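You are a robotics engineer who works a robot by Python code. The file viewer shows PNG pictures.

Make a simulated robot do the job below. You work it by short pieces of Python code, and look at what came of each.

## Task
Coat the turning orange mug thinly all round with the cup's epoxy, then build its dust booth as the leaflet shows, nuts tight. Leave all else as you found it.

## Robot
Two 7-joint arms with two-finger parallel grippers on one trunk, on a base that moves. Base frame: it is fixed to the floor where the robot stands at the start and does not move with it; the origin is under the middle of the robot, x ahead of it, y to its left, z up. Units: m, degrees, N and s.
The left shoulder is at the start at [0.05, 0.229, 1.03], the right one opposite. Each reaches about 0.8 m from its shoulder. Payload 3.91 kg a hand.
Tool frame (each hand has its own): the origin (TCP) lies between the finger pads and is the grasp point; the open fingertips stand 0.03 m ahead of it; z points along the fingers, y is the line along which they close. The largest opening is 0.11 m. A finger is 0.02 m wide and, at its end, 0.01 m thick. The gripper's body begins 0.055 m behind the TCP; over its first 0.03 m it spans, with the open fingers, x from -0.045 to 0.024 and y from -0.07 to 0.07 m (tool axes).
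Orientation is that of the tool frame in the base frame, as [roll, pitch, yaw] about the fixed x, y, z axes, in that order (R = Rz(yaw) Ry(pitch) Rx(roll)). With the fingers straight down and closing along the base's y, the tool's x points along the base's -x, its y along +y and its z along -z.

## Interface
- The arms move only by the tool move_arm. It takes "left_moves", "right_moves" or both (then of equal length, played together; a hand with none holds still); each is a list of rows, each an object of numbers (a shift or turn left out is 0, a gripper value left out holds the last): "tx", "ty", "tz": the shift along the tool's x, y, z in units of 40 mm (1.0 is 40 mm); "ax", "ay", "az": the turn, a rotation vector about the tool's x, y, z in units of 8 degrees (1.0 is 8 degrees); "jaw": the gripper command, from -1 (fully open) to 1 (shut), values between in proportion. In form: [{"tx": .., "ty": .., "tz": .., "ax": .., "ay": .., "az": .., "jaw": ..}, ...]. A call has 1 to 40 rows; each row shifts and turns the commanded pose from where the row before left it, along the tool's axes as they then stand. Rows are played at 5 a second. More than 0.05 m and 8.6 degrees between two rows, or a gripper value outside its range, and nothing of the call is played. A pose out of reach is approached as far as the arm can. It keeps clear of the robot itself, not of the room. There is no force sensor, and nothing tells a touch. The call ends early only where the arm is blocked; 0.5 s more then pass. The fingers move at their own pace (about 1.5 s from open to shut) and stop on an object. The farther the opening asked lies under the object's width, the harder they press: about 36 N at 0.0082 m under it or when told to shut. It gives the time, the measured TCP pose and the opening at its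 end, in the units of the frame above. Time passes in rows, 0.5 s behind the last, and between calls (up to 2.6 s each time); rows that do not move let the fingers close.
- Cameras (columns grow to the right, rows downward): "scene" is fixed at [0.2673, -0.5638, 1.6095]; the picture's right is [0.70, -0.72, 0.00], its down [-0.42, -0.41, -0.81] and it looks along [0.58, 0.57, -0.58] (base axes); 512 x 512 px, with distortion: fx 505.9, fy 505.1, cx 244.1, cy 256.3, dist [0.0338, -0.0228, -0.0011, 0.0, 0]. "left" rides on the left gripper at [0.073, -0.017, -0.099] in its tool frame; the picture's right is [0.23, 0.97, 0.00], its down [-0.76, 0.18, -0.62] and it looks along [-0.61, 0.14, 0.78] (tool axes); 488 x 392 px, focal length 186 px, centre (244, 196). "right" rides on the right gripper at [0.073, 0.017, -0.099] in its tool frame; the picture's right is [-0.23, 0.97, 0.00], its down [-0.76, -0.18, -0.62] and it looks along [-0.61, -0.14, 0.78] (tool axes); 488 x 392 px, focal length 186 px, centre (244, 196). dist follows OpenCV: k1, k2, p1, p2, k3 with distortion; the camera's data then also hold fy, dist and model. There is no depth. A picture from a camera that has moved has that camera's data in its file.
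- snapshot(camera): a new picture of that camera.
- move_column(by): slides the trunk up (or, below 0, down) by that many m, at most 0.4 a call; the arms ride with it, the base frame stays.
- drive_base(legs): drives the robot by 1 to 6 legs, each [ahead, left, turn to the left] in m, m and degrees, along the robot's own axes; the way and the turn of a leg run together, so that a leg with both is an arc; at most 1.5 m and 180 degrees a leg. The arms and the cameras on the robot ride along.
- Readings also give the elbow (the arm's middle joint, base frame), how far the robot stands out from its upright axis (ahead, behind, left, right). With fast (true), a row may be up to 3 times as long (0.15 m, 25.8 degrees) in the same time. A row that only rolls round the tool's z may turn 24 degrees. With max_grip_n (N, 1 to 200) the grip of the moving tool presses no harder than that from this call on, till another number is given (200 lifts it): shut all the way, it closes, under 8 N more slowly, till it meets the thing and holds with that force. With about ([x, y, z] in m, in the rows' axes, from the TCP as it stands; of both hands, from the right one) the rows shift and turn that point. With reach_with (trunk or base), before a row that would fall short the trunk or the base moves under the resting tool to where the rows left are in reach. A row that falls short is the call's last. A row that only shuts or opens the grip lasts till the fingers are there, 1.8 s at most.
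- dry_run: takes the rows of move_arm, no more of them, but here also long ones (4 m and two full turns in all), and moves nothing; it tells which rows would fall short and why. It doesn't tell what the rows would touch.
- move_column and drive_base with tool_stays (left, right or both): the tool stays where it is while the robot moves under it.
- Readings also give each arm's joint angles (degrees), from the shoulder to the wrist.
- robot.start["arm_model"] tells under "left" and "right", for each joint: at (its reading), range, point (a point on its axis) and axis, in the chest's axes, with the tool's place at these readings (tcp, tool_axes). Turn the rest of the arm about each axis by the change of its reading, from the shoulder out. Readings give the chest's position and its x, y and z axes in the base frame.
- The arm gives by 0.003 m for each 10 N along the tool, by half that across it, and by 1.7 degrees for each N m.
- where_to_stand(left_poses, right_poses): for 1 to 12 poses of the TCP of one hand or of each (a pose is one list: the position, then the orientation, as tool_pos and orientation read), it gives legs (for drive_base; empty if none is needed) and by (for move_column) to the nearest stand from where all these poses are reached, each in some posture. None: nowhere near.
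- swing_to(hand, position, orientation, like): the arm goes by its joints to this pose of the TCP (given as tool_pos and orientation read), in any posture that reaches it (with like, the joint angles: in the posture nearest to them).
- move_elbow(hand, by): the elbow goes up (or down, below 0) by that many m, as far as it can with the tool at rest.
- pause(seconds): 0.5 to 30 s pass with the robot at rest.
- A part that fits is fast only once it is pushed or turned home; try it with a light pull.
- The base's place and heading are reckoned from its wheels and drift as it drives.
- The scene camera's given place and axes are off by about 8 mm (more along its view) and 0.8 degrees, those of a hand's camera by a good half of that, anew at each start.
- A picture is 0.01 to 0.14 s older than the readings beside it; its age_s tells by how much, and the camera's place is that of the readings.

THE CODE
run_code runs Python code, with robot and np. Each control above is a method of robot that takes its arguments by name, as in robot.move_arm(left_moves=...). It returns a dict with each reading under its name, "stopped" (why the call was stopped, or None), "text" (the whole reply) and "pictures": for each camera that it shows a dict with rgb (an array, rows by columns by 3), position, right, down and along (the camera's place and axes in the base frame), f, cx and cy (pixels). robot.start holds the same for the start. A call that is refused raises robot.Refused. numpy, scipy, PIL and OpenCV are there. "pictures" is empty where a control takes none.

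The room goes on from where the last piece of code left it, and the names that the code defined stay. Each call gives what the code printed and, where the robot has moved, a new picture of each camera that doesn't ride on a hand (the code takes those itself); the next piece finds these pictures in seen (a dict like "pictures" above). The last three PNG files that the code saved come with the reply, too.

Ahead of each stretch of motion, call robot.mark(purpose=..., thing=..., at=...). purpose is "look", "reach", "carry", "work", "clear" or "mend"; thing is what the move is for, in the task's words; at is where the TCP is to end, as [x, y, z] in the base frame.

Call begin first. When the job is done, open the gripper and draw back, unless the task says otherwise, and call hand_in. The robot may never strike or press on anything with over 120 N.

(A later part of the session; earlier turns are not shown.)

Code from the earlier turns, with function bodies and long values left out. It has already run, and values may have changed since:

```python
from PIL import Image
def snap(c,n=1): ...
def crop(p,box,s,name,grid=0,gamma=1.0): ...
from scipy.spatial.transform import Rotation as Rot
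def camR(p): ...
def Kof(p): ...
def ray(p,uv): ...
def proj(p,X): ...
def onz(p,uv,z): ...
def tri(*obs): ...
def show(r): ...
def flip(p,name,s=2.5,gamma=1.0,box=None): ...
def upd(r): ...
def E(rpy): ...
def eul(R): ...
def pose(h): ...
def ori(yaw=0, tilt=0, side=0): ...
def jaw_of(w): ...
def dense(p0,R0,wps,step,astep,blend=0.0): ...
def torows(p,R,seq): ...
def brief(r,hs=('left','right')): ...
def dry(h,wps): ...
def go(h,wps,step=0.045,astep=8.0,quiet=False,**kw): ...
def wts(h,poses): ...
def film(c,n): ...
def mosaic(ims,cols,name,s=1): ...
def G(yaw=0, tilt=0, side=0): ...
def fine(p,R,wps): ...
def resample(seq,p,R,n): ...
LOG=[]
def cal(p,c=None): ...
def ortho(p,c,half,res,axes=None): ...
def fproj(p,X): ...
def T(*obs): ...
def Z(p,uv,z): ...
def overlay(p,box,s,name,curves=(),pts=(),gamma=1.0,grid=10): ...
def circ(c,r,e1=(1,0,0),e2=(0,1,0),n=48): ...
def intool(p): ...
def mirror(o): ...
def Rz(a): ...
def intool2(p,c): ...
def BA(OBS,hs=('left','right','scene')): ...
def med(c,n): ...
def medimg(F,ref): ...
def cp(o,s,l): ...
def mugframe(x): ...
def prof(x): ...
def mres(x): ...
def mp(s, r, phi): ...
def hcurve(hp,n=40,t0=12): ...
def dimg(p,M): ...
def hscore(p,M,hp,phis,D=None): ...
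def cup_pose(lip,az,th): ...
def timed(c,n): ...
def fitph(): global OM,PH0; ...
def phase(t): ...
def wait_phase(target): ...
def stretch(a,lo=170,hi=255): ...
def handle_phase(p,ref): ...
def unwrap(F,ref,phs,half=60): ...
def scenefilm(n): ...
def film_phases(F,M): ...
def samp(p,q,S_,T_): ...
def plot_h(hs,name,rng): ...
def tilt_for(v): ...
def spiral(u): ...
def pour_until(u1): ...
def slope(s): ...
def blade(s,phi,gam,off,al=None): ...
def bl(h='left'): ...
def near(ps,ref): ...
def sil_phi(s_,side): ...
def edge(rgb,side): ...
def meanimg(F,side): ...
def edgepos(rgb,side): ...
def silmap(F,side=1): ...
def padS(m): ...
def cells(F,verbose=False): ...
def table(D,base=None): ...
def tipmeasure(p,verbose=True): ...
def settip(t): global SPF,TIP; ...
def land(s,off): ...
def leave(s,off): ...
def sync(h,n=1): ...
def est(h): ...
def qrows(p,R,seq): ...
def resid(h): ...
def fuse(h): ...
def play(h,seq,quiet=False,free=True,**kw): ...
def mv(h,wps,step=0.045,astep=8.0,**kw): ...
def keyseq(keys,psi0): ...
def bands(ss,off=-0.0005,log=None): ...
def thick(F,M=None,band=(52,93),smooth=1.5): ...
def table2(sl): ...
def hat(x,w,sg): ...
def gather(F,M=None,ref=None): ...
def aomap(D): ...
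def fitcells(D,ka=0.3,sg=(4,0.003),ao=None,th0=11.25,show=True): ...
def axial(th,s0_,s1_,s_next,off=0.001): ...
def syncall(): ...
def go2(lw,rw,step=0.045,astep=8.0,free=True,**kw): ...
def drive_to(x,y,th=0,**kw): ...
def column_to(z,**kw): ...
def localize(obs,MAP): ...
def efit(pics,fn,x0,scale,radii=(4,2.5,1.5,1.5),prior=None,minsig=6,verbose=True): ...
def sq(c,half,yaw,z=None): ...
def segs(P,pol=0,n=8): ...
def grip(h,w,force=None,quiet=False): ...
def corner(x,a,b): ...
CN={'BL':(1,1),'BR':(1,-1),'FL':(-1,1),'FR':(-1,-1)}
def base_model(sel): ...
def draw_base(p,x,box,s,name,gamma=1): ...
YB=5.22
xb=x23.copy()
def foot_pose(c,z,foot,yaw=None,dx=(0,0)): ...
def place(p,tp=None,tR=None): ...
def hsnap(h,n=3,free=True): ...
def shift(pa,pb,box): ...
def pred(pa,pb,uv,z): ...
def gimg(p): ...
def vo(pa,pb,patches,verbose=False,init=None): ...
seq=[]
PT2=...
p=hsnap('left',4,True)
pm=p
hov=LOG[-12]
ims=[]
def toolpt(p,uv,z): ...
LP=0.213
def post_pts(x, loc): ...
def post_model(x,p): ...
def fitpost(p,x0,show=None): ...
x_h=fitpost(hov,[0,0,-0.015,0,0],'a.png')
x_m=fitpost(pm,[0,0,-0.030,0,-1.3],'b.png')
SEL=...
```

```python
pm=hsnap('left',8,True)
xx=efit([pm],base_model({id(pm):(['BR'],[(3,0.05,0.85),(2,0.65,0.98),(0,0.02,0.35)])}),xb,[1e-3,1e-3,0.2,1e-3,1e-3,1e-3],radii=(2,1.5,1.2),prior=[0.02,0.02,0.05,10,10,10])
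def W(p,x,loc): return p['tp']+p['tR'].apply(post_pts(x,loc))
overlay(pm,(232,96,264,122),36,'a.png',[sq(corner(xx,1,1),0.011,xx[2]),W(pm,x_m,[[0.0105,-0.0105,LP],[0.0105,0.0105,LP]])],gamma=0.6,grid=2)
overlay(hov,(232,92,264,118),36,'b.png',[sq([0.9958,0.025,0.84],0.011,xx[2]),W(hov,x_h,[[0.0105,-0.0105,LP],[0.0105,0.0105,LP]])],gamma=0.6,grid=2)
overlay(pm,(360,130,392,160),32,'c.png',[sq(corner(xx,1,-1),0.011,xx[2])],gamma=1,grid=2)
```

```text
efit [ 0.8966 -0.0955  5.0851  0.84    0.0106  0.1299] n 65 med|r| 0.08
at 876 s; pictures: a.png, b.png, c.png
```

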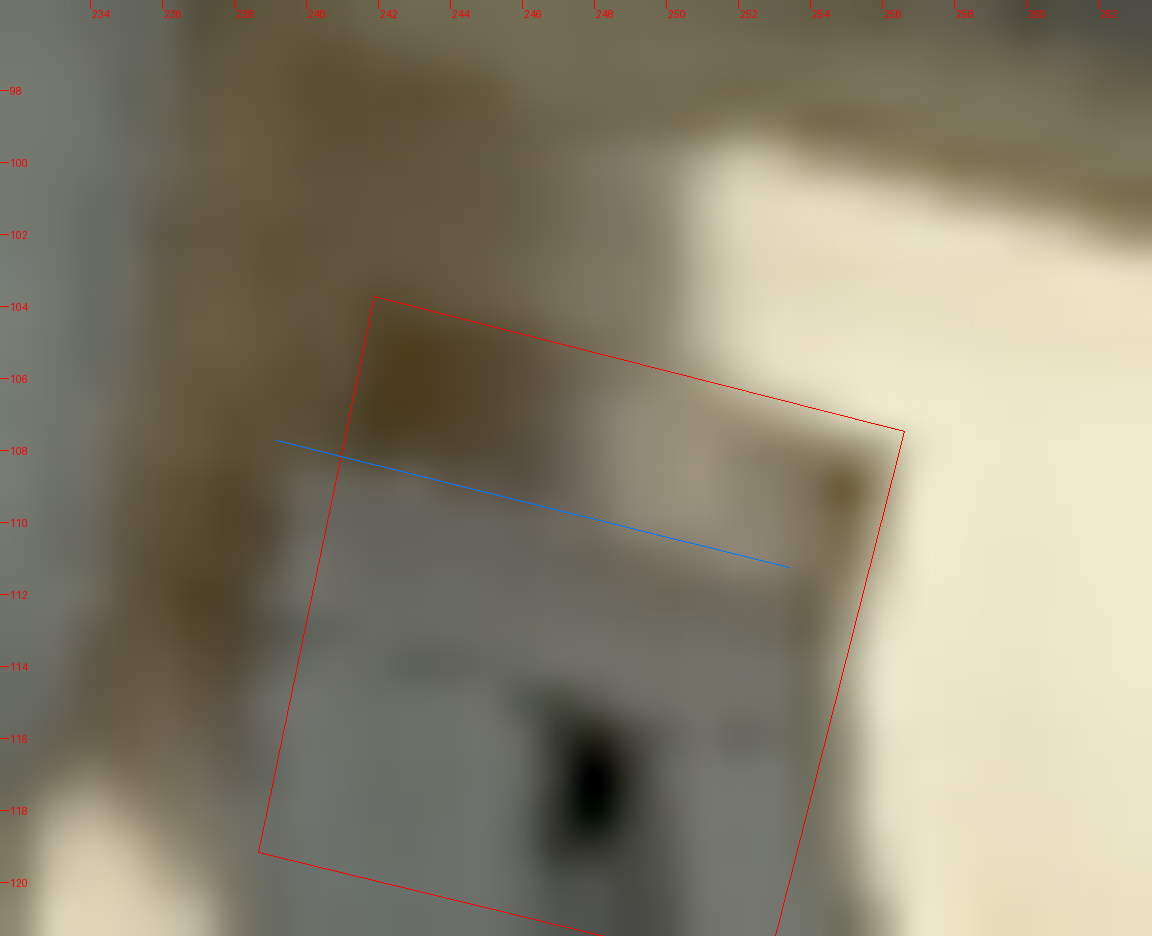

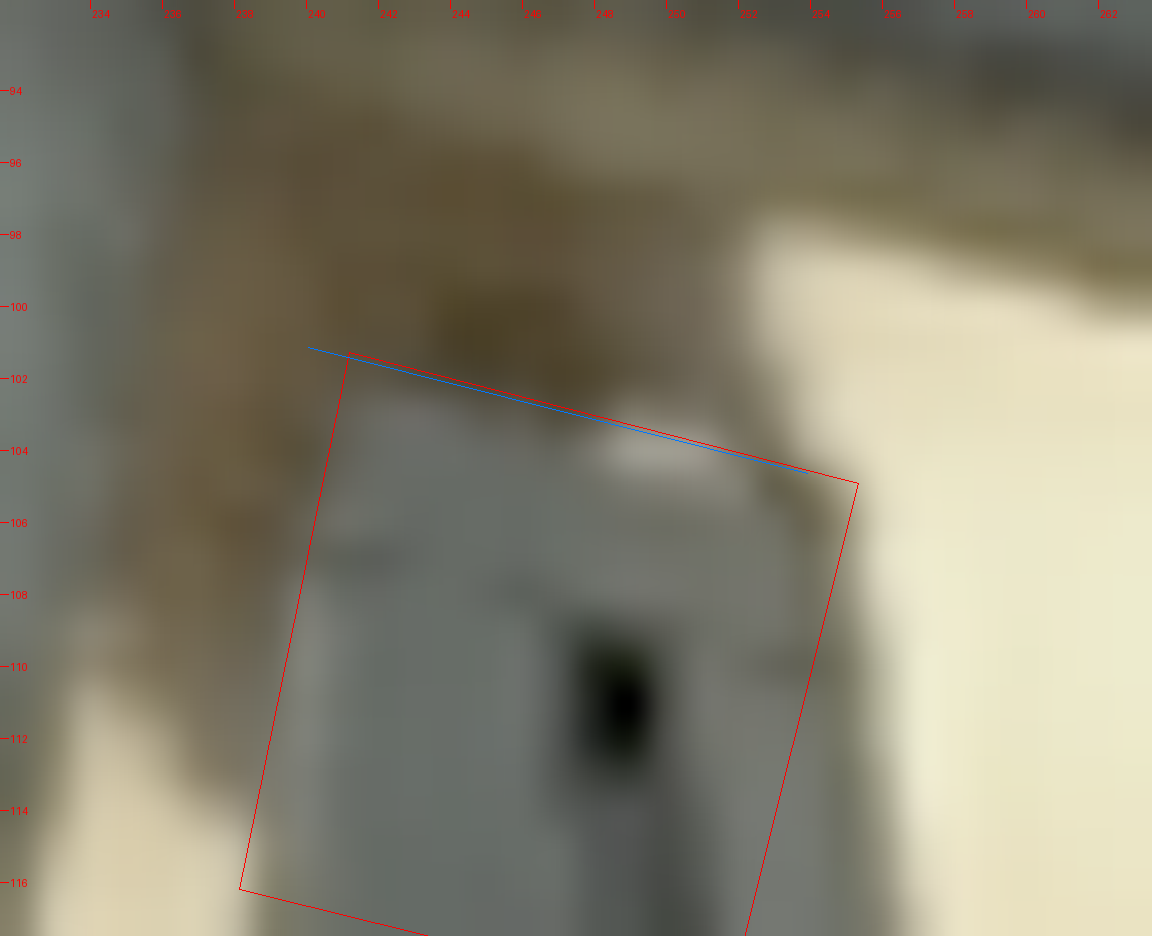

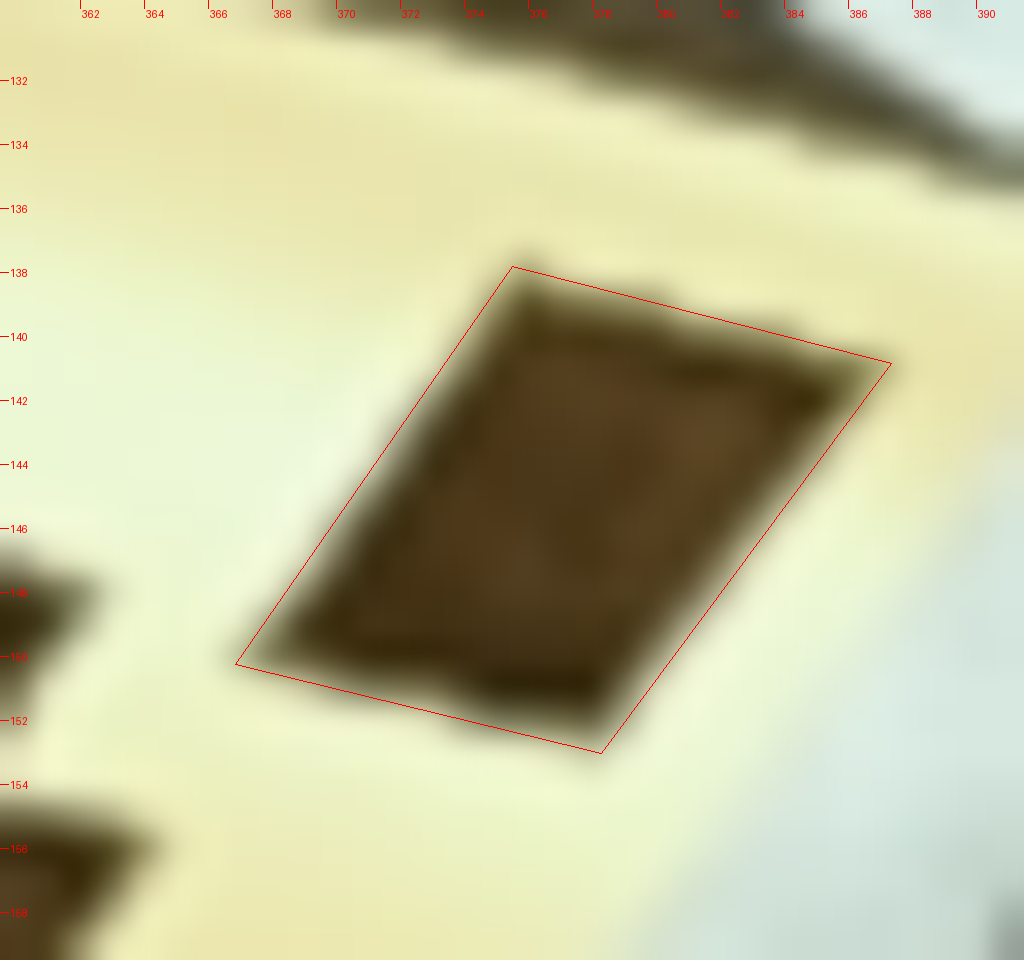

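```python
print(toolpt(hov,(247.6,103.8),0.198),toolpt(pm,(246.6,109.8),0.183))
FT=toolpt(pm,(246.6,109.8),0.183)-[0.0102,0,0]; Rp=Rot.from_euler('y',-1.35,degrees=True)
Rt=G(5.2,0)*Rp.inv()
SB=(['BR'],[(3,0.05,0.85),(2,0.65,0.98),(0,0.02,0.35)])
def chk(h,FT,sel,cn,name='a.png',half=0.0102,Rp=Rot.identity()):
    p=hsnap(h,6,True)
    xx=efit([p],base_model({id(p):sel}),xb,[1e-3,1e-3,0.2,1e-3,1e-3,1e-3],radii=(3,2,1.5,1.2),prior=[0.02,0.02,0.05,10,10,10])
    s=corner(xx,*CN[cn]); f=p['tp']+p['tR'].apply(FT); print('socket',s,'foot',f,'off mm',np.round((f-s)*1000,1))
    u=fproj(cal(p),s+Rz(YB).apply([0.011,0,0]))[0].astype(int)
    overlay(p,(u[0]-18,u[1]-12,u[0]+18,u[1]+16),28,name,[sq(s,0.011,xx[2]),p['tp']+p['tR'].apply(FT+Rp.apply([[half,-half,0],[half,half,0]]))],gamma=0.6,grid=2)
    return p,s,f
robot.mark(purpose='mend',thing='post: stand it upright over the back-left socket',at=[0.996,0.024,1.027])
tgt=np.array([0.9965,0.0245,0.8435])-Rt.apply(FT); print(tgt)
r=mv('left',[(tgt,Rt)],step=0.01,free=False)
p,s,f=chk('left',FT,SB,'BL',Rp=Rp)
```

```text
[ 0.0107 -0.0014  0.198 ] [ 0.0059 -0.0019  0.183 ]
[0.9967 0.0226 1.0266]
t=877.0 left at [0.9967 0.0227 1.0265] res mm [-0.5  1.1 -0.1] deg [-0.  0. -0.] open 0.022 q [92.4, 45.7, -99.4, 82.7, -88.3, 81.6, 41.4]
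efit [ 0.8964 -0.0949  5.1089  0.84    0.0106  0.1299] n 64 med|r| 0.09
socket [0.9962 0.0245 0.84  ] foot [0.9965 0.0245 0.8435] off mm [ 0.3 -0.   3.5]
at 878 s; pictures: scene, a.png
```

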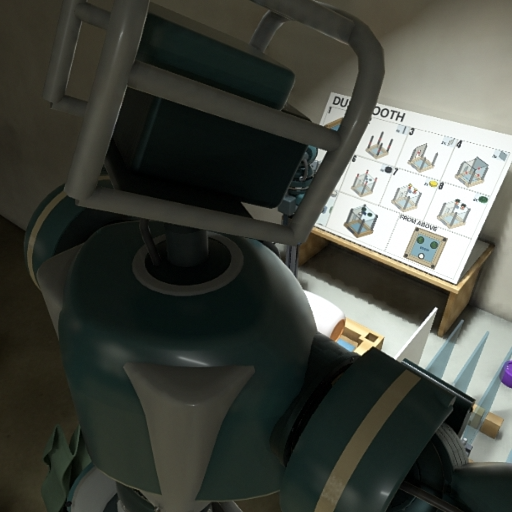

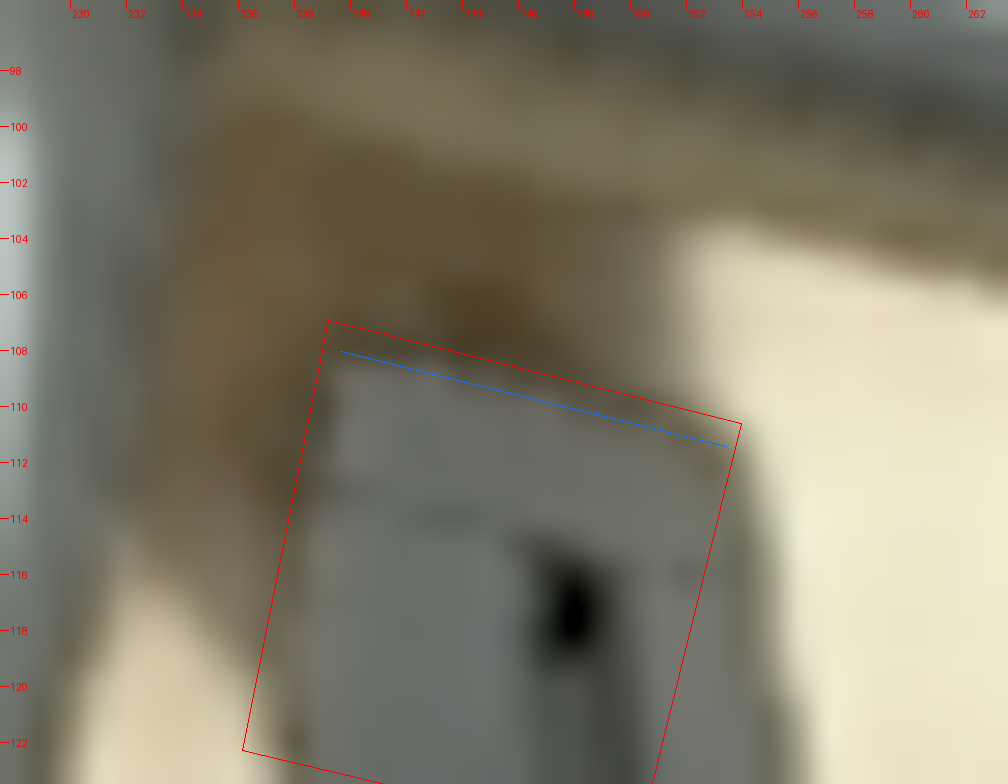

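```python
def down(h,zs,lim=0.003,step=0.011,pics=False,dxy=(0,0)):
    out=[]
    for z in zs:
        p,R=est(h); r=mv(h,[((p[0]+dxy[0],p[1]+dxy[1],z),None)],step=step,free=False); dxy=(0,0)
        if pics: out.append((z,hsnap(h,3,False)))
        if r['stopped'] or abs(resid(h)[0][2])>lim: print('guard: resistance at',z); return False,out
    return True,out
robot.mark(purpose='mend',thing='post into the back-left socket',at=[0.9965,0.023,0.9955])
ok,s1=down('left',[1.018,1.004],pics=True,dxy=(-0.0004,0.0002))
if ok:
    robot.mark(purpose='work',thing='press the post home',at=[0.9965,0.023,0.9955])
    ok,s2=down('left',[0.999,0.996,0.993],lim=0.008,pics=True); s1+=s2
    refp=s1[-1][1]
    for z,p in s1:
        a,R=vo(refp,p,PT2); print(z,np.round(p['tp'],4),'->',np.round(a,4),np.round(np.degrees((R*refp['tR'].inv()).as_rotvec()),2),'post',shift(refp,p,(236,195,272,225)))
```

```text
t=879.0 left at [0.9963 0.0229 1.018 ] res mm [0.5 0.3 0.8] deg [ 0.2 -0.1  0.1] open 0.022 q [91.7, 45.6, -99.7, 82.8, -88.9, 80.8, 41.7]
t=880.9 left at [0.9963 0.0229 1.004 ] res mm [-0.2  1.3  0.4] deg [ 0.1 -0.   0.1] open 0.022 q [90.1, 45.4, -100.0, 82.3, -89.6, 79.2, 41.5]
t=882.1 left at [0.9963 0.0229 0.999 ] res mm [-0.4  0.6  0.7] deg [ 0.4 -0.2  0.2] open 0.022 q [89.7, 45.4, -100.2, 82.4, -90.1, 78.7, 41.8]
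t=883.2 left at [0.9963 0.0229 0.996 ] res mm [-0.5  0.8  0.7] deg [ 0.5 -0.2  0.1] open 0.022 q [89.4, 45.3, -100.3, 82.3, -90.3, 78.4, 41.8]
t=884.4 left at [0.9963 0.0229 0.993 ] res mm [0.7 0.4 2.5] deg [ 0.3 -0.1  0.2] open 0.022 q [89.2, 45.0, -100.3, 81.9, -90.3, 78.4, 41.7]
1.018 [0.9968 0.0232 1.0188] -> [0.9971 0.0223 1.0202] [ 0.28 -0.15 -0.14] post (array([0.02, 0.01], dtype=float32), 0.998)
1.004 [0.9961 0.0242 1.0044] -> [0.9973 0.0233 1.0052] [-0.04  0.01 -0.08] post (array([0.05, 0.01], dtype=float32), 0.998)
0.999 [0.9959 0.0235 0.9997] -> [0.9969 0.0234 1.0002] [-0.06 -0.07 -0.04] post (array([ 0.03, -0.02], dtype=float32), 0.999)
0.996 [0.9958 0.0237 0.9967] -> [0.9965 0.0236 0.9968] [-0.1  -0.2  -0.01] post (array([0.01, 0.01], dtype=float32), 0.999)
0.993 [0.997  0.0233 0.9955] -> [0.997  0.0233 0.9955] [0. 0. 0.] post (array([ 0., -0.], dtype=float32), 1.0)
at 885 s; pictures: scene
```

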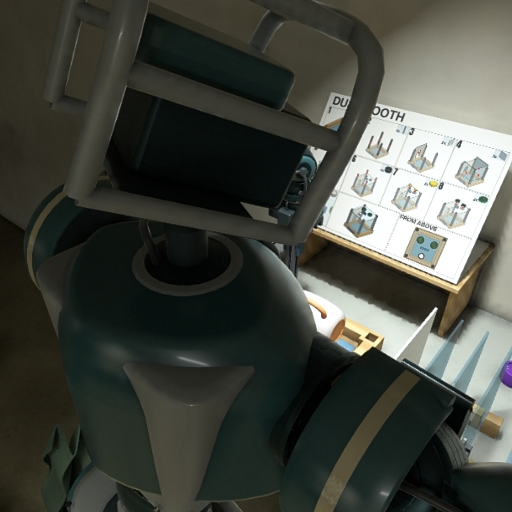

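```python
ok,s2=down('left',[0.987,0.980],lim=0.017,pics=True)
for z,p in s2:
    a,R=vo(refp,p,PT2); print(z,np.round(p['tp'],4),'->',np.round(a,4),np.round(np.degrees((R*refp['tR'].inv()).as_rotvec()),2),'post',shift(refp,p,(236,195,272,225)))
crop(s2[-1][1],(228,92,268,132),20,'a.png',0,0.6)
```

```text
t=888.4 left at [0.9963 0.0228 0.987 ] res mm [0.7 0.4 8.4] deg [ 0.3 -0.1  0.2] open 0.022 q [89.1, 44.9, -100.2, 81.6, -90.3, 78.4, 41.6]
t=889.6 left at [0.9963 0.0228 0.98  ] res mm [ 0.8  0.1 15.4] deg [ 0.4 -0.1  0.2] open 0.022 q [88.9, 44.6, -100.1, 81.1, -90.3, 78.4, 41.4]
0.987 [0.997  0.0232 0.9954] -> [0.9969 0.0233 0.9955] [ 0.02 -0.05  0.01] post (array([0.01, 0.02], dtype=float32), 0.999)
0.98 [0.9971 0.0229 0.9954] -> [0.9971 0.023  0.9954] [0.11 0.   0.  ] post (array([ 0.01, -0.03], dtype=float32), 0.999)
at 890 s; pictures: scene, a.png
```

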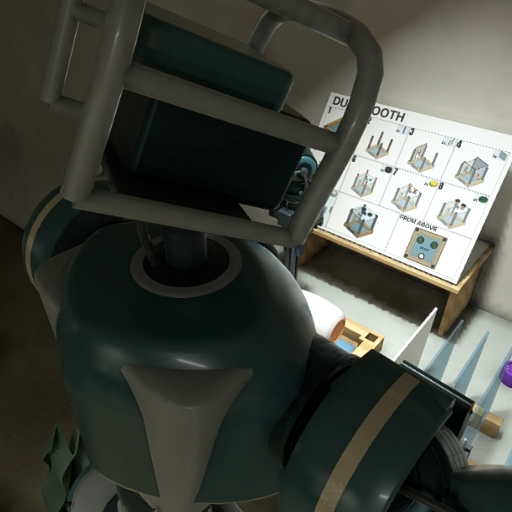

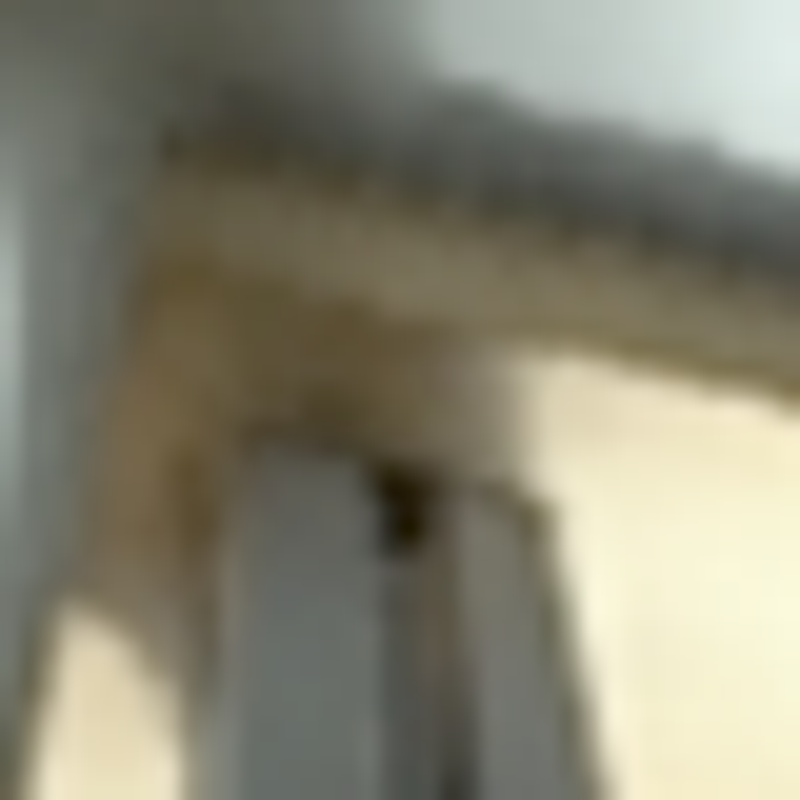

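```python
robot.mark(purpose='work',thing='light pull on the post to check that it holds',at=[0.9965,0.023,0.997])
for z in [0.9955,0.9968]:
    ok,s3=down('left',[z],lim=0.02,pics=True,step=0.008); p=s3[0][1]
    a,R=vo(refp,p,PT2); print(z,np.round(p['tp'],4),'->',np.round(a,4),np.round(np.degrees((R*refp['tR'].inv()).as_rotvec()),2),'post',shift(refp,p,(236,195,272,225)))
    if a[2]>0.9962: break
```

```text
t=891.1 left at [0.9963 0.0229 0.9955] res mm [0.8 0.7 0. ] deg [ 0.1 -0.   0.2] open 0.022 q [89.1, 45.3, -99.9, 82.0, -90.2, 78.5, 41.4]
0.9955 [0.9971 0.0236 0.9955] -> [0.9972 0.024  0.9956] [-0.29  0.04 -0.03] post (array([ 0.03, -0.03], dtype=float32), 0.999)
t=892.5 left at [0.9963 0.0229 0.9968] res mm [-0.3  1.   0.1] deg [ 0.1 -0.   0.1] open 0.022 q [89.2, 45.4, -99.9, 82.2, -90.3, 78.5, 41.6]
0.9968 [0.996  0.0239 0.9969] -> [0.9967 0.0241 0.9971] [-0.29 -0.11 -0.01] post (array([ 0.01, -0.01], dtype=float32), 0.999)
at 893 s; pictures: scene
```

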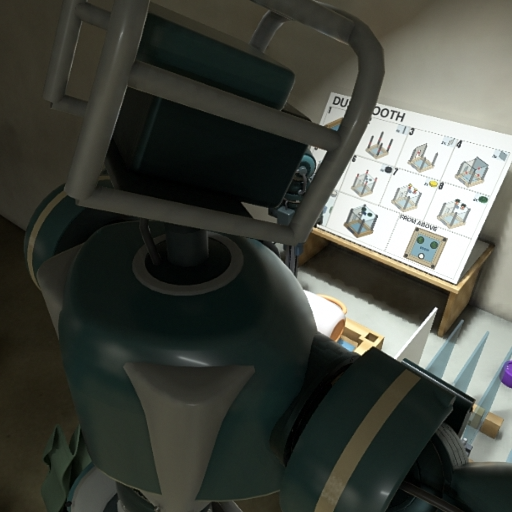

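```python
import os,glob
print(sorted(glob.glob('*.png'),key=os.path.getmtime))
print(len(LOG)); 
for i,p in enumerate(LOG): print(i,p['hand'],np.round(p['tp'],3),np.round(p['along'],2),np.round(p['base'],2))
S0=robot.start['pictures']['scene']; crop(S0,(280,80,512,290),5,'a.png')
```

```text
['scene.png', 'left.png', 'right.png', 'l_now.png', 'l_full.png', 'ab.png', 'b.png', 'c.png', 'a.png']
61
0 left [ 0.931 -1.091  1.099] [-0.54 -0.1  -0.83] [ 0.42 -1.29 -0.7 ]
1 right [ 0.921 -1.551  1.15 ] [-0.48 -0.28 -0.83] [ 0.42 -1.29 -0.7 ]
2 left [ 0.984 -1.1    0.938] [ 0.12 -0.34 -0.93] [ 0.42 -1.29 -0.7 ]
3 right [ 1.084 -1.524  0.96 ] [ 0.1   0.31 -0.95] [ 0.42 -1.29 -0.7 ]
4 left [ 0.995 -1.121  0.87 ] [ 0.06 -0.24 -0.97] [ 0.42 -1.29 -0.7 ]
5 right [ 1.116 -1.473  0.883] [ 0.1   0.23 -0.97] [ 0.42 -1.29 -0.7 ]
6 left [ 1.003 -1.126  0.832] [ 0.06 -0.24 -0.97] [ 0.42 -1.29 -0.7 ]
7 right [ 1.16  -1.44   0.831] [ 0.09  0.23 -0.97] [ 0.42 -1.29 -0.7 ]
8 left [ 1.003 -1.125  0.831] [ 0.05 -0.24 -0.97] [ 0.42 -1.29 -0.7 ]
9 right [ 1.159 -1.44   0.831] [ 0.1   0.23 -0.97] [ 0.42 -1.29 -0.7 ]
10 left [ 0.999 -1.123  0.88 ] [ 0.05 -0.24 -0.97] [ 0.42 -1.29 -0.7 ]
11 right [ 1.15  -1.448  0.873] [ 0.1   0.23 -0.97] [ 0.42 -1.29 -0.7 ]
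12 left [0.81  0.098 1.155] [ 0.05 -0.14 -0.99] [ 0.39 -0.13  0.8 ]
13 right [ 0.879 -0.375  1.155] [-0.01  0.25 -0.97] [ 0.39 -0.13  0.8 ]
14 right [ 0.91  -0.142  1.051] [-0.08 -0.39 -0.92] [ 0.39 -0.13  0.8 ]
15 left [0.811 0.095 1.155] [ 0.05 -0.14 -0.99] [ 0.39 -0.13  0.8 ]
16 right [ 0.911 -0.14   1.054] [-0.05 -0.5  -0.87] [ 0.39 -0.13  0.8 ]
17 right [ 0.924 -0.184  1.063] [-0.08 -0.33 -0.94] [ 0.39 -0.13  0.8 ]
18 left [ 0.713 -0.146  1.06 ] [-0.64 -0.24 -0.73] [ 0.39 -0.13  0.8 ]
19 right [ 0.878 -0.438  1.15 ] [-0.01  0.25 -0.97] [ 0.39 -0.13  0.8 ]
20 left [ 0.712 -0.066  1.06 ] [-0.68 -0.1  -0.72] [ 0.39 -0.13  0.8 ]
21 right [ 0.88  -0.439  1.15 ] [-0.01  0.25 -0.97] [ 0.39 -0.13  0.8 ]
22 left [ 0.838 -1.113  1.14 ] [ 0.1  -0.21 -0.97] [ 0.41 -1.3   0.5 ]
23 right [ 0.896 -1.614  1.15 ] [-0.01  0.25 -0.97] [ 0.41 -1.3   0.5 ]
24 left [ 1.002 -1.112  0.875] [ 0.15 -0.23 -0.96] [ 0.41 -1.3   0.5 ]
25 right [ 1.121 -1.467  0.882] [ 0.09  0.23 -0.97] [ 0.41 -1.3   0.5 ]
26 left [ 1.004 -1.115  0.832] [ 0.15 -0.23 -0.96] [ 0.41 -1.3   0.5 ]
27 right [ 1.165 -1.433  0.83 ] [ 0.09  0.23 -0.97] [ 0.41 -1.3   0.5 ]
28 left [ 0.96 -1.1   0.97] [ 0.15 -0.23 -0.96] [ 0.41 -1.3   0.5 ]
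29 right [ 1.068 -1.525  0.97 ] [ 0.09  0.23 -0.97] [ 0.41 -1.3   0.5 ]
30 left [ 0.788 -0.297  1.15 ] [-0.48 -0.19 -0.86] [ 0.46 -0.26  0.7 ]
31 right [ 0.8   -0.595  1.151] [-0.5   0.1  -0.86] [ 0.46 -0.26  0.7 ]
32 left [ 0.747 -0.315  1.085] [-0.59 -0.19 -0.78] [ 0.46 -0.26  0.7 ]
33 left [ 0.747 -0.315  0.998] [-0.59 -0.19 -0.78] [ 0.46 -0.26  0.7 ]
34 left [ 0.75 -0.3   1.09] [-0.59 -0.19 -0.78] [ 0.46 -0.26  0.7 ]
35 right [ 0.8   -0.595  1.151] [-0.5   0.1  -0.86] [ 0.46 -0.26  0.7 ]
36 left [1.    0.023 1.075] [-0.59 -0.19 -0.78] [ 0.46 -0.26  0.7 ]
37 left [0.996 0.025 1.044] [-0.59 -0.2  -0.78] [ 0.46 -0.26  0.7 ]
38 left [0.996 0.025 1.044] [-0.59 -0.2  -0.78] [ 0.46 -0.26  0.7 ]
39 left [0.998 0.024 1.018] [-0.6  -0.2  -0.78] [ 0.46 -0.26  0.7 ]
40 left [0.998 0.025 1.011] [-0.6  -0.2  -0.78] [ 0.46 -0.26  0.7 ]
41 left [0.998 0.025 1.01 ] [-0.6  -0.2  -0.78] [ 0.46 -0.26  0.7 ]
42 left [0.998 0.025 1.01 ] [-0.6  -0.2  -0.78] [ 0.46 -0.26  0.7 ]
43 left [0.998 0.025 1.014] [-0.6  -0.2  -0.78] [ 0.46 -0.26  0.7 ]
44 left [0.999 0.023 1.039] [-0.59 -0.19 -0.79] [ 0.46 -0.26  0.7 ]
45 left [0.997 0.021 1.039] [-0.58 -0.19 -0.79] [ 0.46 -0.26  0.7 ]
46 left [1.    0.022 1.039] [-0.58 -0.19 -0.79] [ 0.46 -0.26  0.7 ]
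47 left [0.999 0.022 1.034] [-0.57 -0.19 -0.8 ] [ 0.46 -0.26  0.7 ]
48 left [1.    0.022 1.024] [-0.57 -0.19 -0.8 ] [ 0.46 -0.26  0.7 ]
49 left [0.997 0.025 1.029] [-0.59 -0.2  -0.78] [ 0.46 -0.26  0.7 ]
50 left [0.997 0.025 1.029] [-0.59 -0.2  -0.78] [ 0.46 -0.26  0.7 ]
51 left [0.997 0.023 1.027] [-0.57 -0.19 -0.8 ] [ 0.46 -0.26  0.7 ]
52 left [0.997 0.023 1.019] [-0.57 -0.19 -0.8 ] [ 0.46 -0.26  0.7 ]
53 left [0.996 0.024 1.004] [-0.57 -0.19 -0.8 ] [ 0.46 -0.26  0.7 ]
54 left [0.996 0.024 1.   ] [-0.57 -0.19 -0.8 ] [ 0.46 -0.26  0.7 ]
55 left [0.996 0.024 0.997] [-0.57 -0.19 -0.8 ] [ 0.46 -0.26  0.7 ]
56 left [0.997 0.023 0.996] [-0.57 -0.19 -0.8 ] [ 0.46 -0.26  0.7 ]
57 left [0.997 0.023 0.995] [-0.57 -0.19 -0.8 ] [ 0.46 -0.26  0.7 ]
58 left [0.997 0.023 0.995] [-0.57 -0.19 -0.8 ] [ 0.46 -0.26  0.7 ]
59 left [0.997 0.024 0.996] [-0.57 -0.19 -0.8 ] [ 0.46 -0.26  0.6 ]
60 left [0.996 0.024 0.997] [-0.57 -0.19 -0.8 ] [ 0.46 -0.26  0.7 ]
at 893 s; pictures: a.png
```

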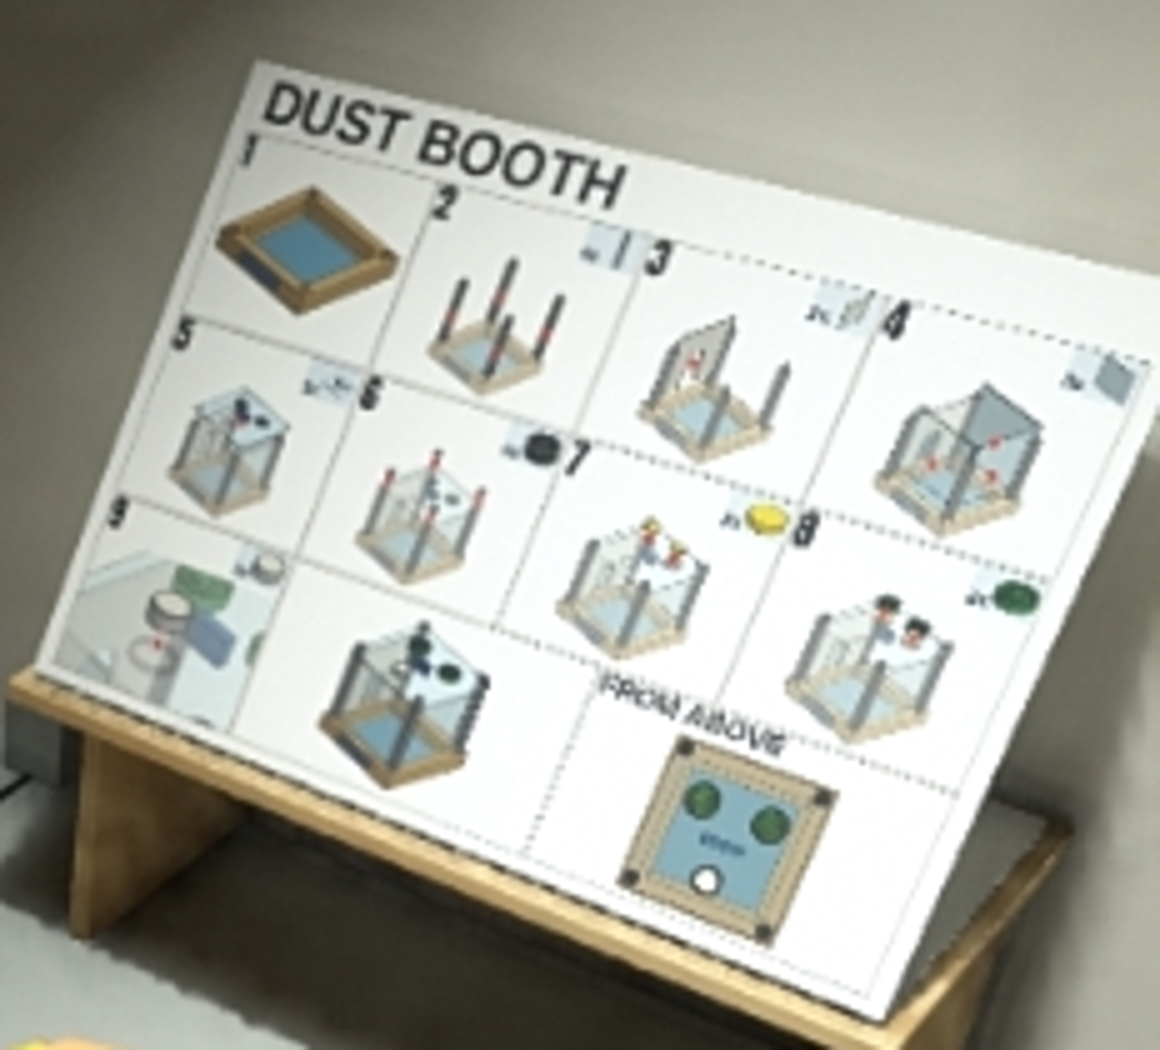

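```python
robot.mark(purpose='work',thing='seat the post in the back-left socket',at=[0.9965,0.023,0.9955])
ok,_=down('left',[0.9905],lim=0.02,step=0.007)
robot.mark(purpose='clear',thing='back-left post',at=[0.9965,0.023,1.10])
p0,R0=est('left')
r=mv('left',[((p0[0],p0[1],0.9945),None)],free=False,quiet=True)
grip('left',0.038)
r=mv('left',[((0.9963,0.0235,1.095),G(YB,0))])
pBL=hsnap('left',4,True)
robot.mark(purpose='reach',thing='second post in the rack',at=[0.752,-0.370,1.085])
r=mv('left',[((0.95,-0.05,1.12),None),((0.78,-0.325,1.12),None),((0.752,-0.370,1.085),None)])
p2=hsnap('left',4,True)
flip(pBL,'a.png'); flip(p2,'b.png',gamma=0.8)
```

```text
t=894.0 left at [0.9963 0.0228 0.9905] res mm [-0.2  0.4  5.8] deg [ 0.3 -0.3  0.3] open 0.022 q [88.9, 45.2, -99.9, 82.1, -90.6, 78.4, 41.8]
t=895.3 left grip open 0.0382 res mm [-0.1 -0.6  2.1] deg [0.1 0.1 0.2]
t=896.8 left at [0.9963 0.0235 1.095 ] res mm [ 0.4  0.4 -0.9] deg [0.1 0.  0.1] open 0.0382 q [97.7, 45.3, -95.3, 81.2, -84.7, 91.1, 40.3]
t=900.8 left at [ 0.752 -0.37   1.085] res mm [0.4 0.6 0.8] deg [0.1 0.  0.2] open 0.0382 q [101.2, -5.9, -93.5, 101.3, -79.9, 83.4, 110.9]
at 902 s; pictures: scene, a.png, b.png
```

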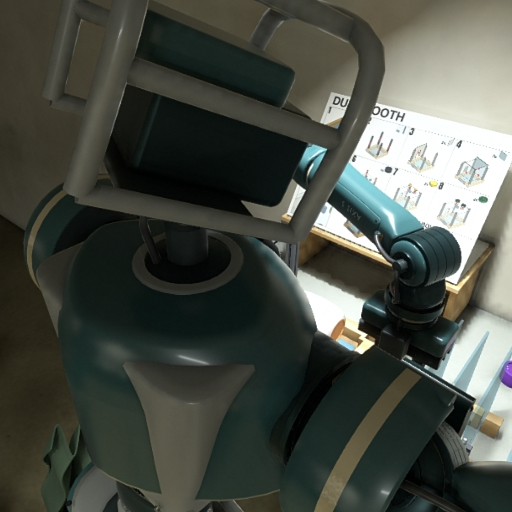

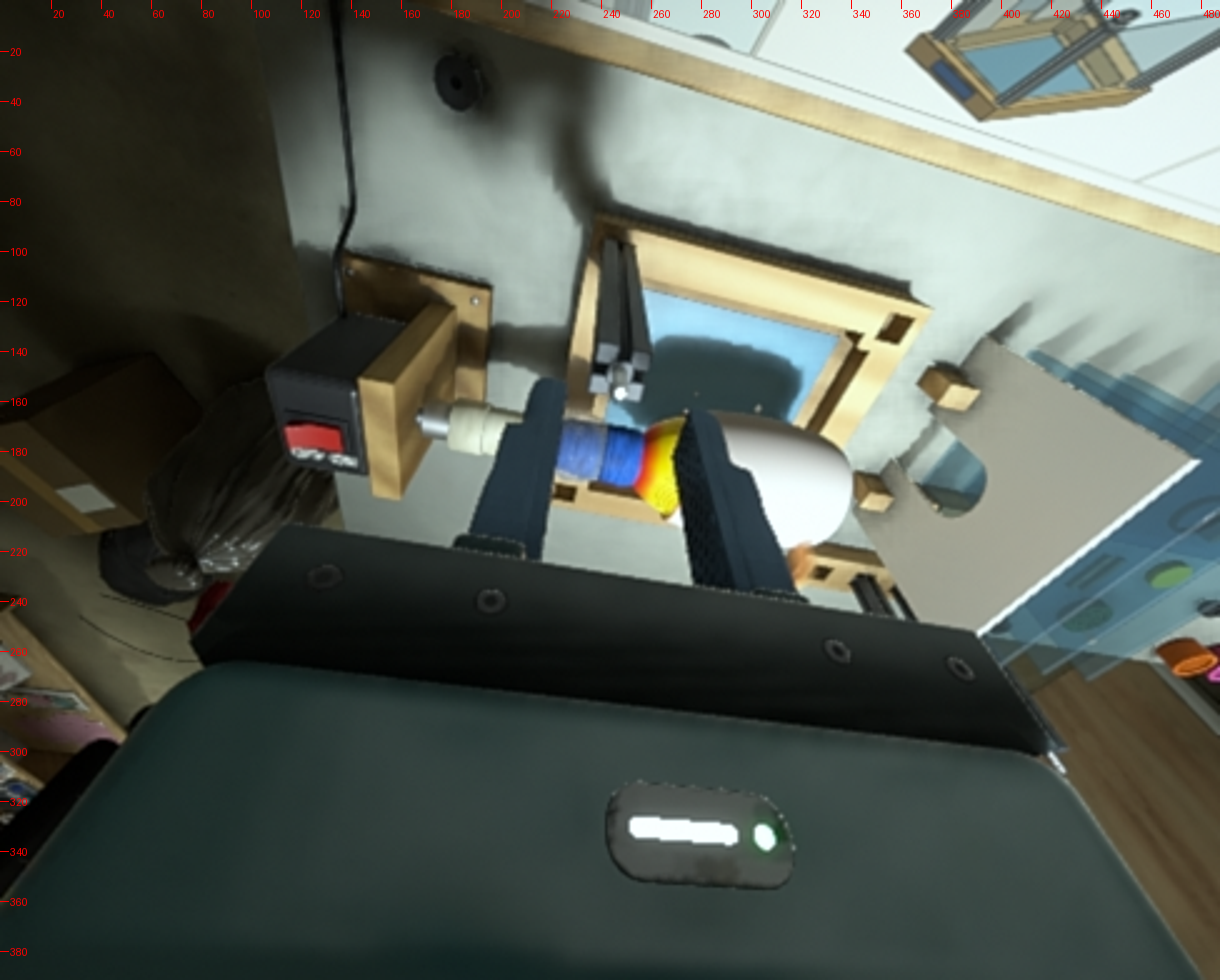

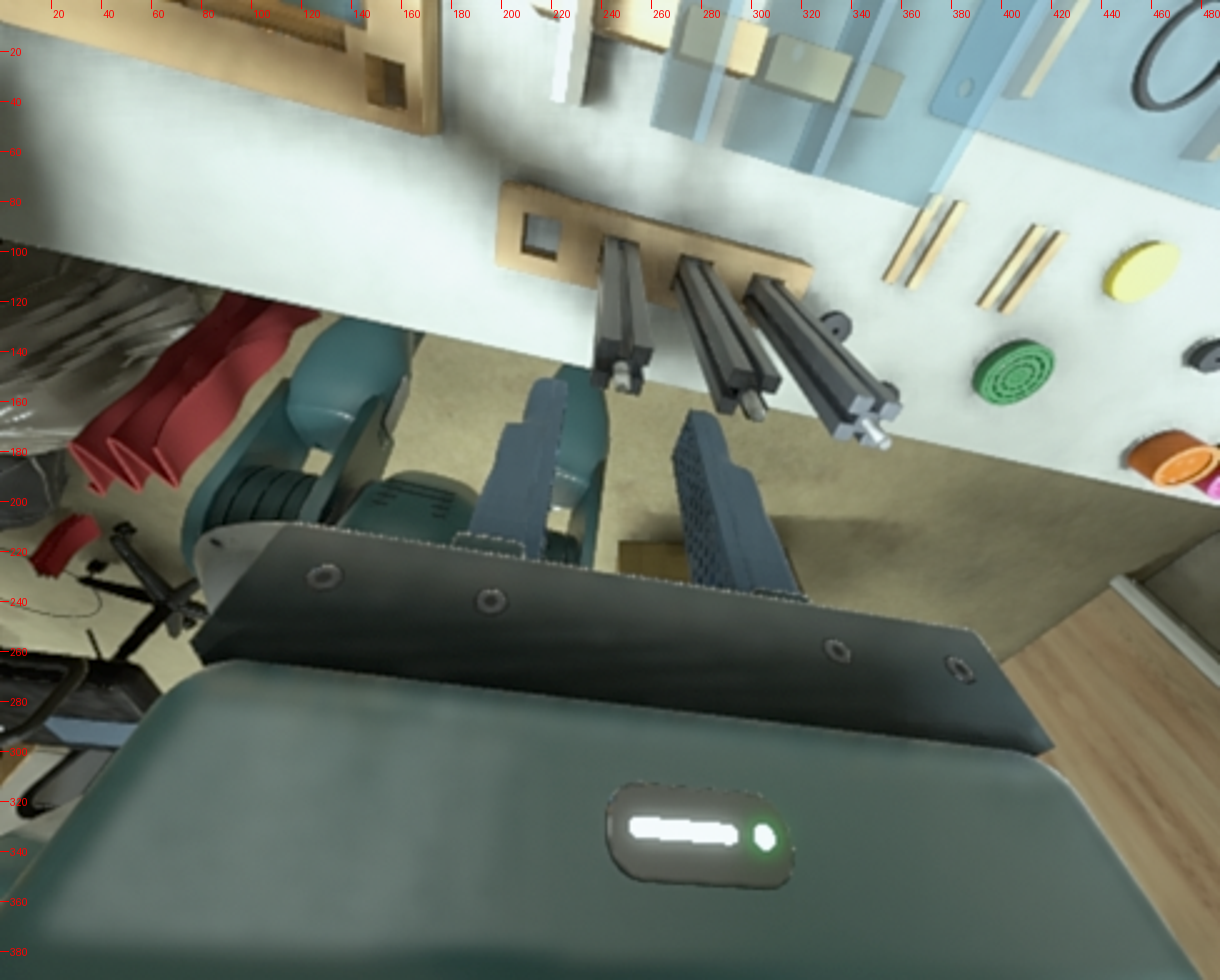

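```python
ims=[]
for q,c in [(LOG[32],LOG[33]['tp'][:2]),(p2,(0.752,-0.370))]:
    overlay(q,(225,85,275,170),10,'a.png',[sq([c[0],c[1],1.013],0.011,YB),sq([c[0],c[1],0.83],0.011,YB)],gamma=0.7); ims.append(np.array(Image.open('a.png')))
overlay(pBL,(225,85,275,170),10,'a.png',[sq([0.9963,0.0247,1.025],0.011,YB),sq([0.9963,0.0247,0.84],0.011,YB)],gamma=0.7); ims.append(np.array(Image.open('a.png')))
mosaic(ims,3,'ab.png')
overlay(p2,(260,90,370,185),10,'b.png',[sq([0.757,-0.425,1.013],0.011,YB),sq([0.762,-0.479,1.013],0.011,YB)],gamma=0.7)
```

```text
at 902 s; pictures: a.png, ab.png, b.png
```

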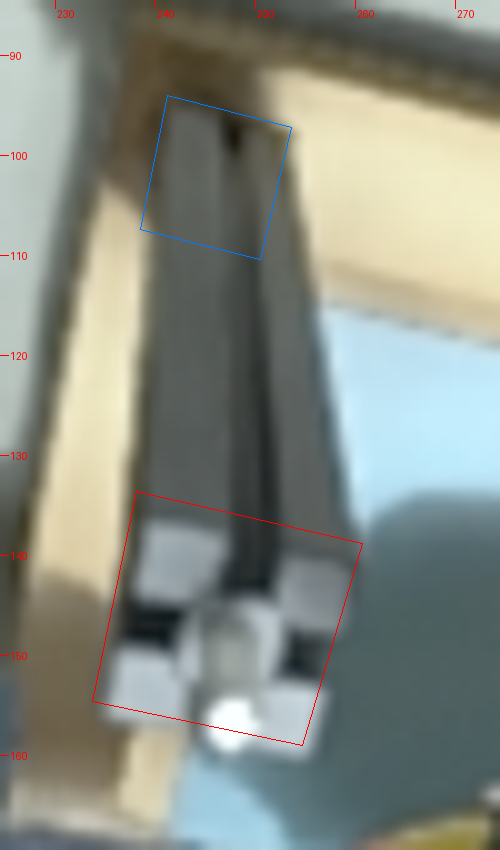

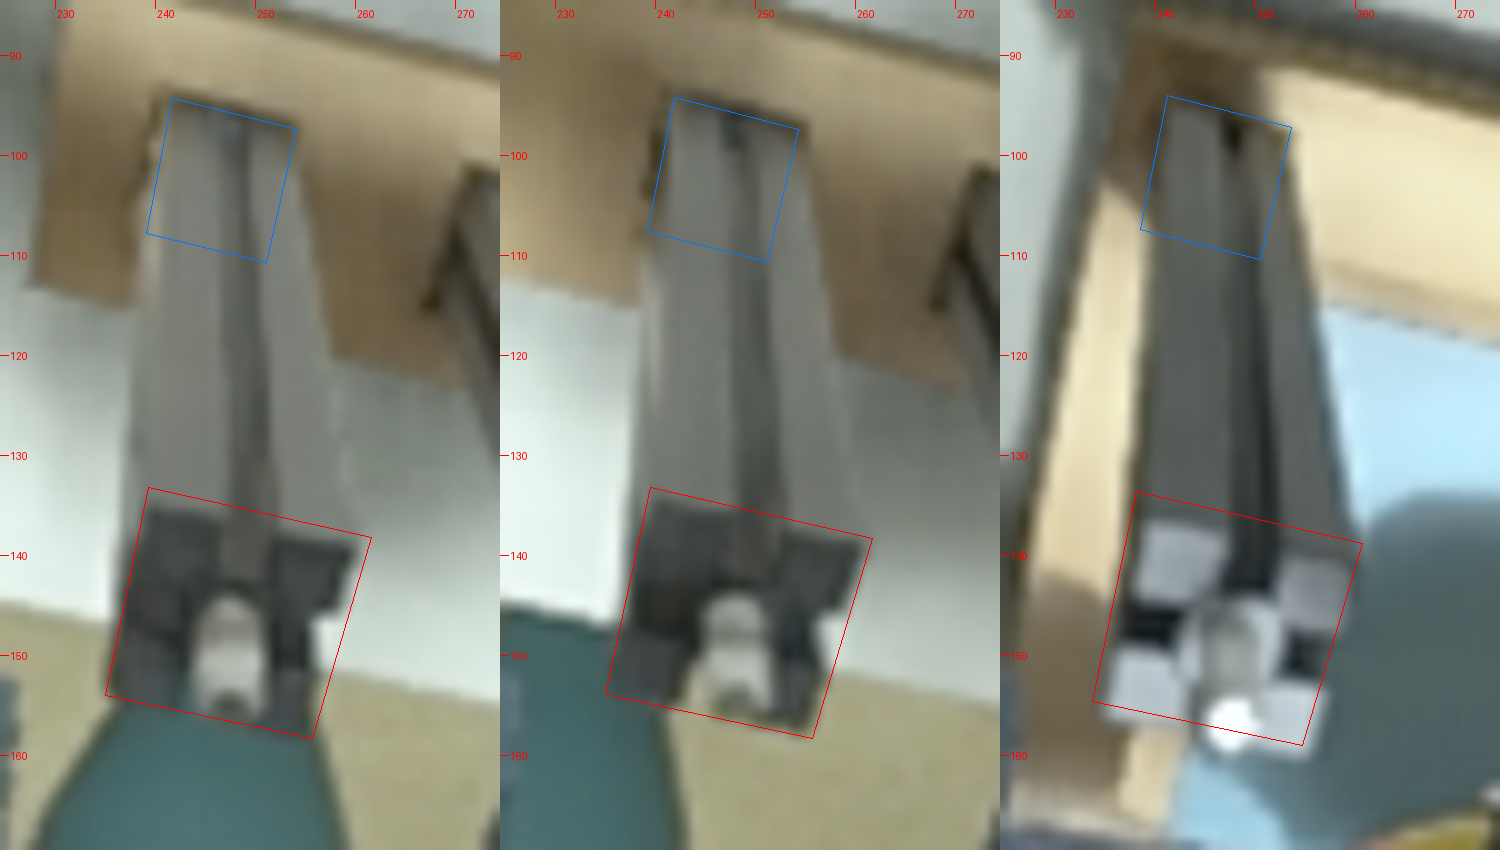

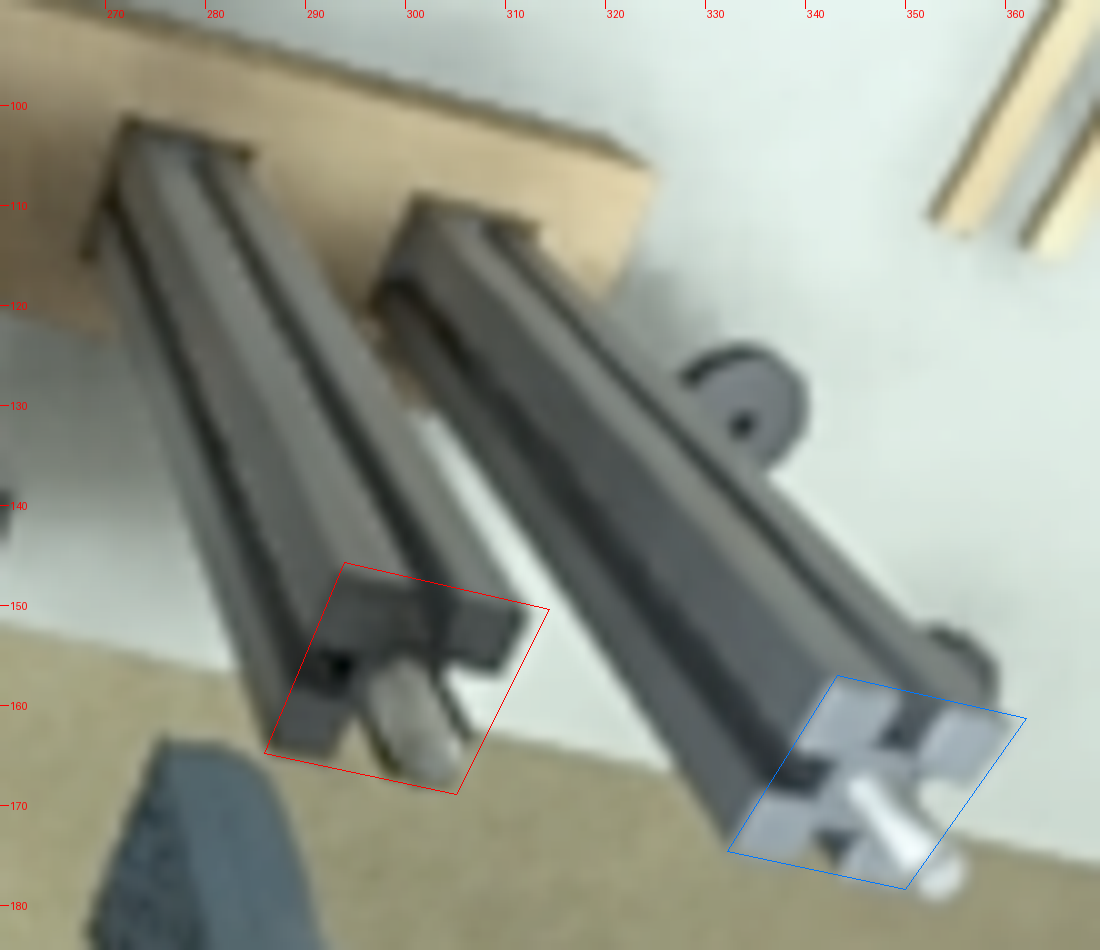

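```python
r=mv('left',[((0.7517,-0.370,0.998),None)],step=0.03)
grip('left',None)
robot.mark(purpose='carry',thing='second post to the back-right socket',at=[1.0165,-0.1947,1.043])
r=mv('left',[((0.7517,-0.370,1.04),None,None,0.02),((0.7517,-0.370,1.09),None),((0.775,-0.275,1.09),None)])
p=hsnap('left',6,True); p2c=p
def foot_model(zf):
    def fn(x,p):
        # x: foot x,y ; top x (tool frame)
        f=np.array([x[0],x[1],zf]); t=np.array([x[2],-0.0005,zf-LP]); P=lambda a,b,s: p['tp']+p['tR'].apply(f+(t-f)*s+[a,b,0])
        w=0.0108; out=[(P(w,s*w,0.13),P(w,s*w,0.6),0,14) for s in(-1,1)]
        out+=[(P(w,s*0.004,1),P(w,s*w,1),0,6) for s in(-1,1)]
        out.append((P(0.0102,-0.0102,0),P(0.0102,0.0102,0),0,10)); return out
    return fn
def footfit(p,zf=0.198,name='a.png',x0=(0,-0.001,0)):
    x=efit([p],foot_model(zf),x0,[1e-3]*3,radii=(2.5,1.5,1.0),prior=[0.05,0.05,0.3],minsig=3)
    u=fproj(cal(p),p['tp']+p['tR'].apply([0.011,0,zf]))[0].astype(int)
    overlay(p,(u[0]-25,u[1]-12,u[0]+25,u[1]+100),10,name,[np.array(s[:2]) for s in foot_model(zf)(x,p)],gamma=0.7)
    print('tilt deg',np.degrees((x[0]-x[2])/LP)); return np.array([x[0],x[1],zf]),np.degrees((x[0]-x[2])/LP)
FT,tl=footfit(p)
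```

```text
t=905.8 left at [ 0.7517 -0.37    0.998 ] res mm [-0.9  0.1  0.9] deg [0.1 0.  0. ] open 0.0382 q [94.0, -7.9, -103.9, 100.6, -88.7, 75.1, 112.4]
t=907.2 left grip open 0.0215 res mm [-0.8  0.6  2.4] deg [0. 0. 0.]
t=909.5 left at [ 0.775 -0.275  1.09 ] res mm [ 0.7  1.2 -0.5] deg [0. 0. 0.] open 0.0215 q [102.0, 12.7, -94.7, 115.3, -80.2, 83.3, 106.1]
efit [ 0.0021 -0.0003  0.0013] n 53 med|r| 0.08
tilt deg 0.22807862361799164
at 911 s; pictures: scene, a.png
```

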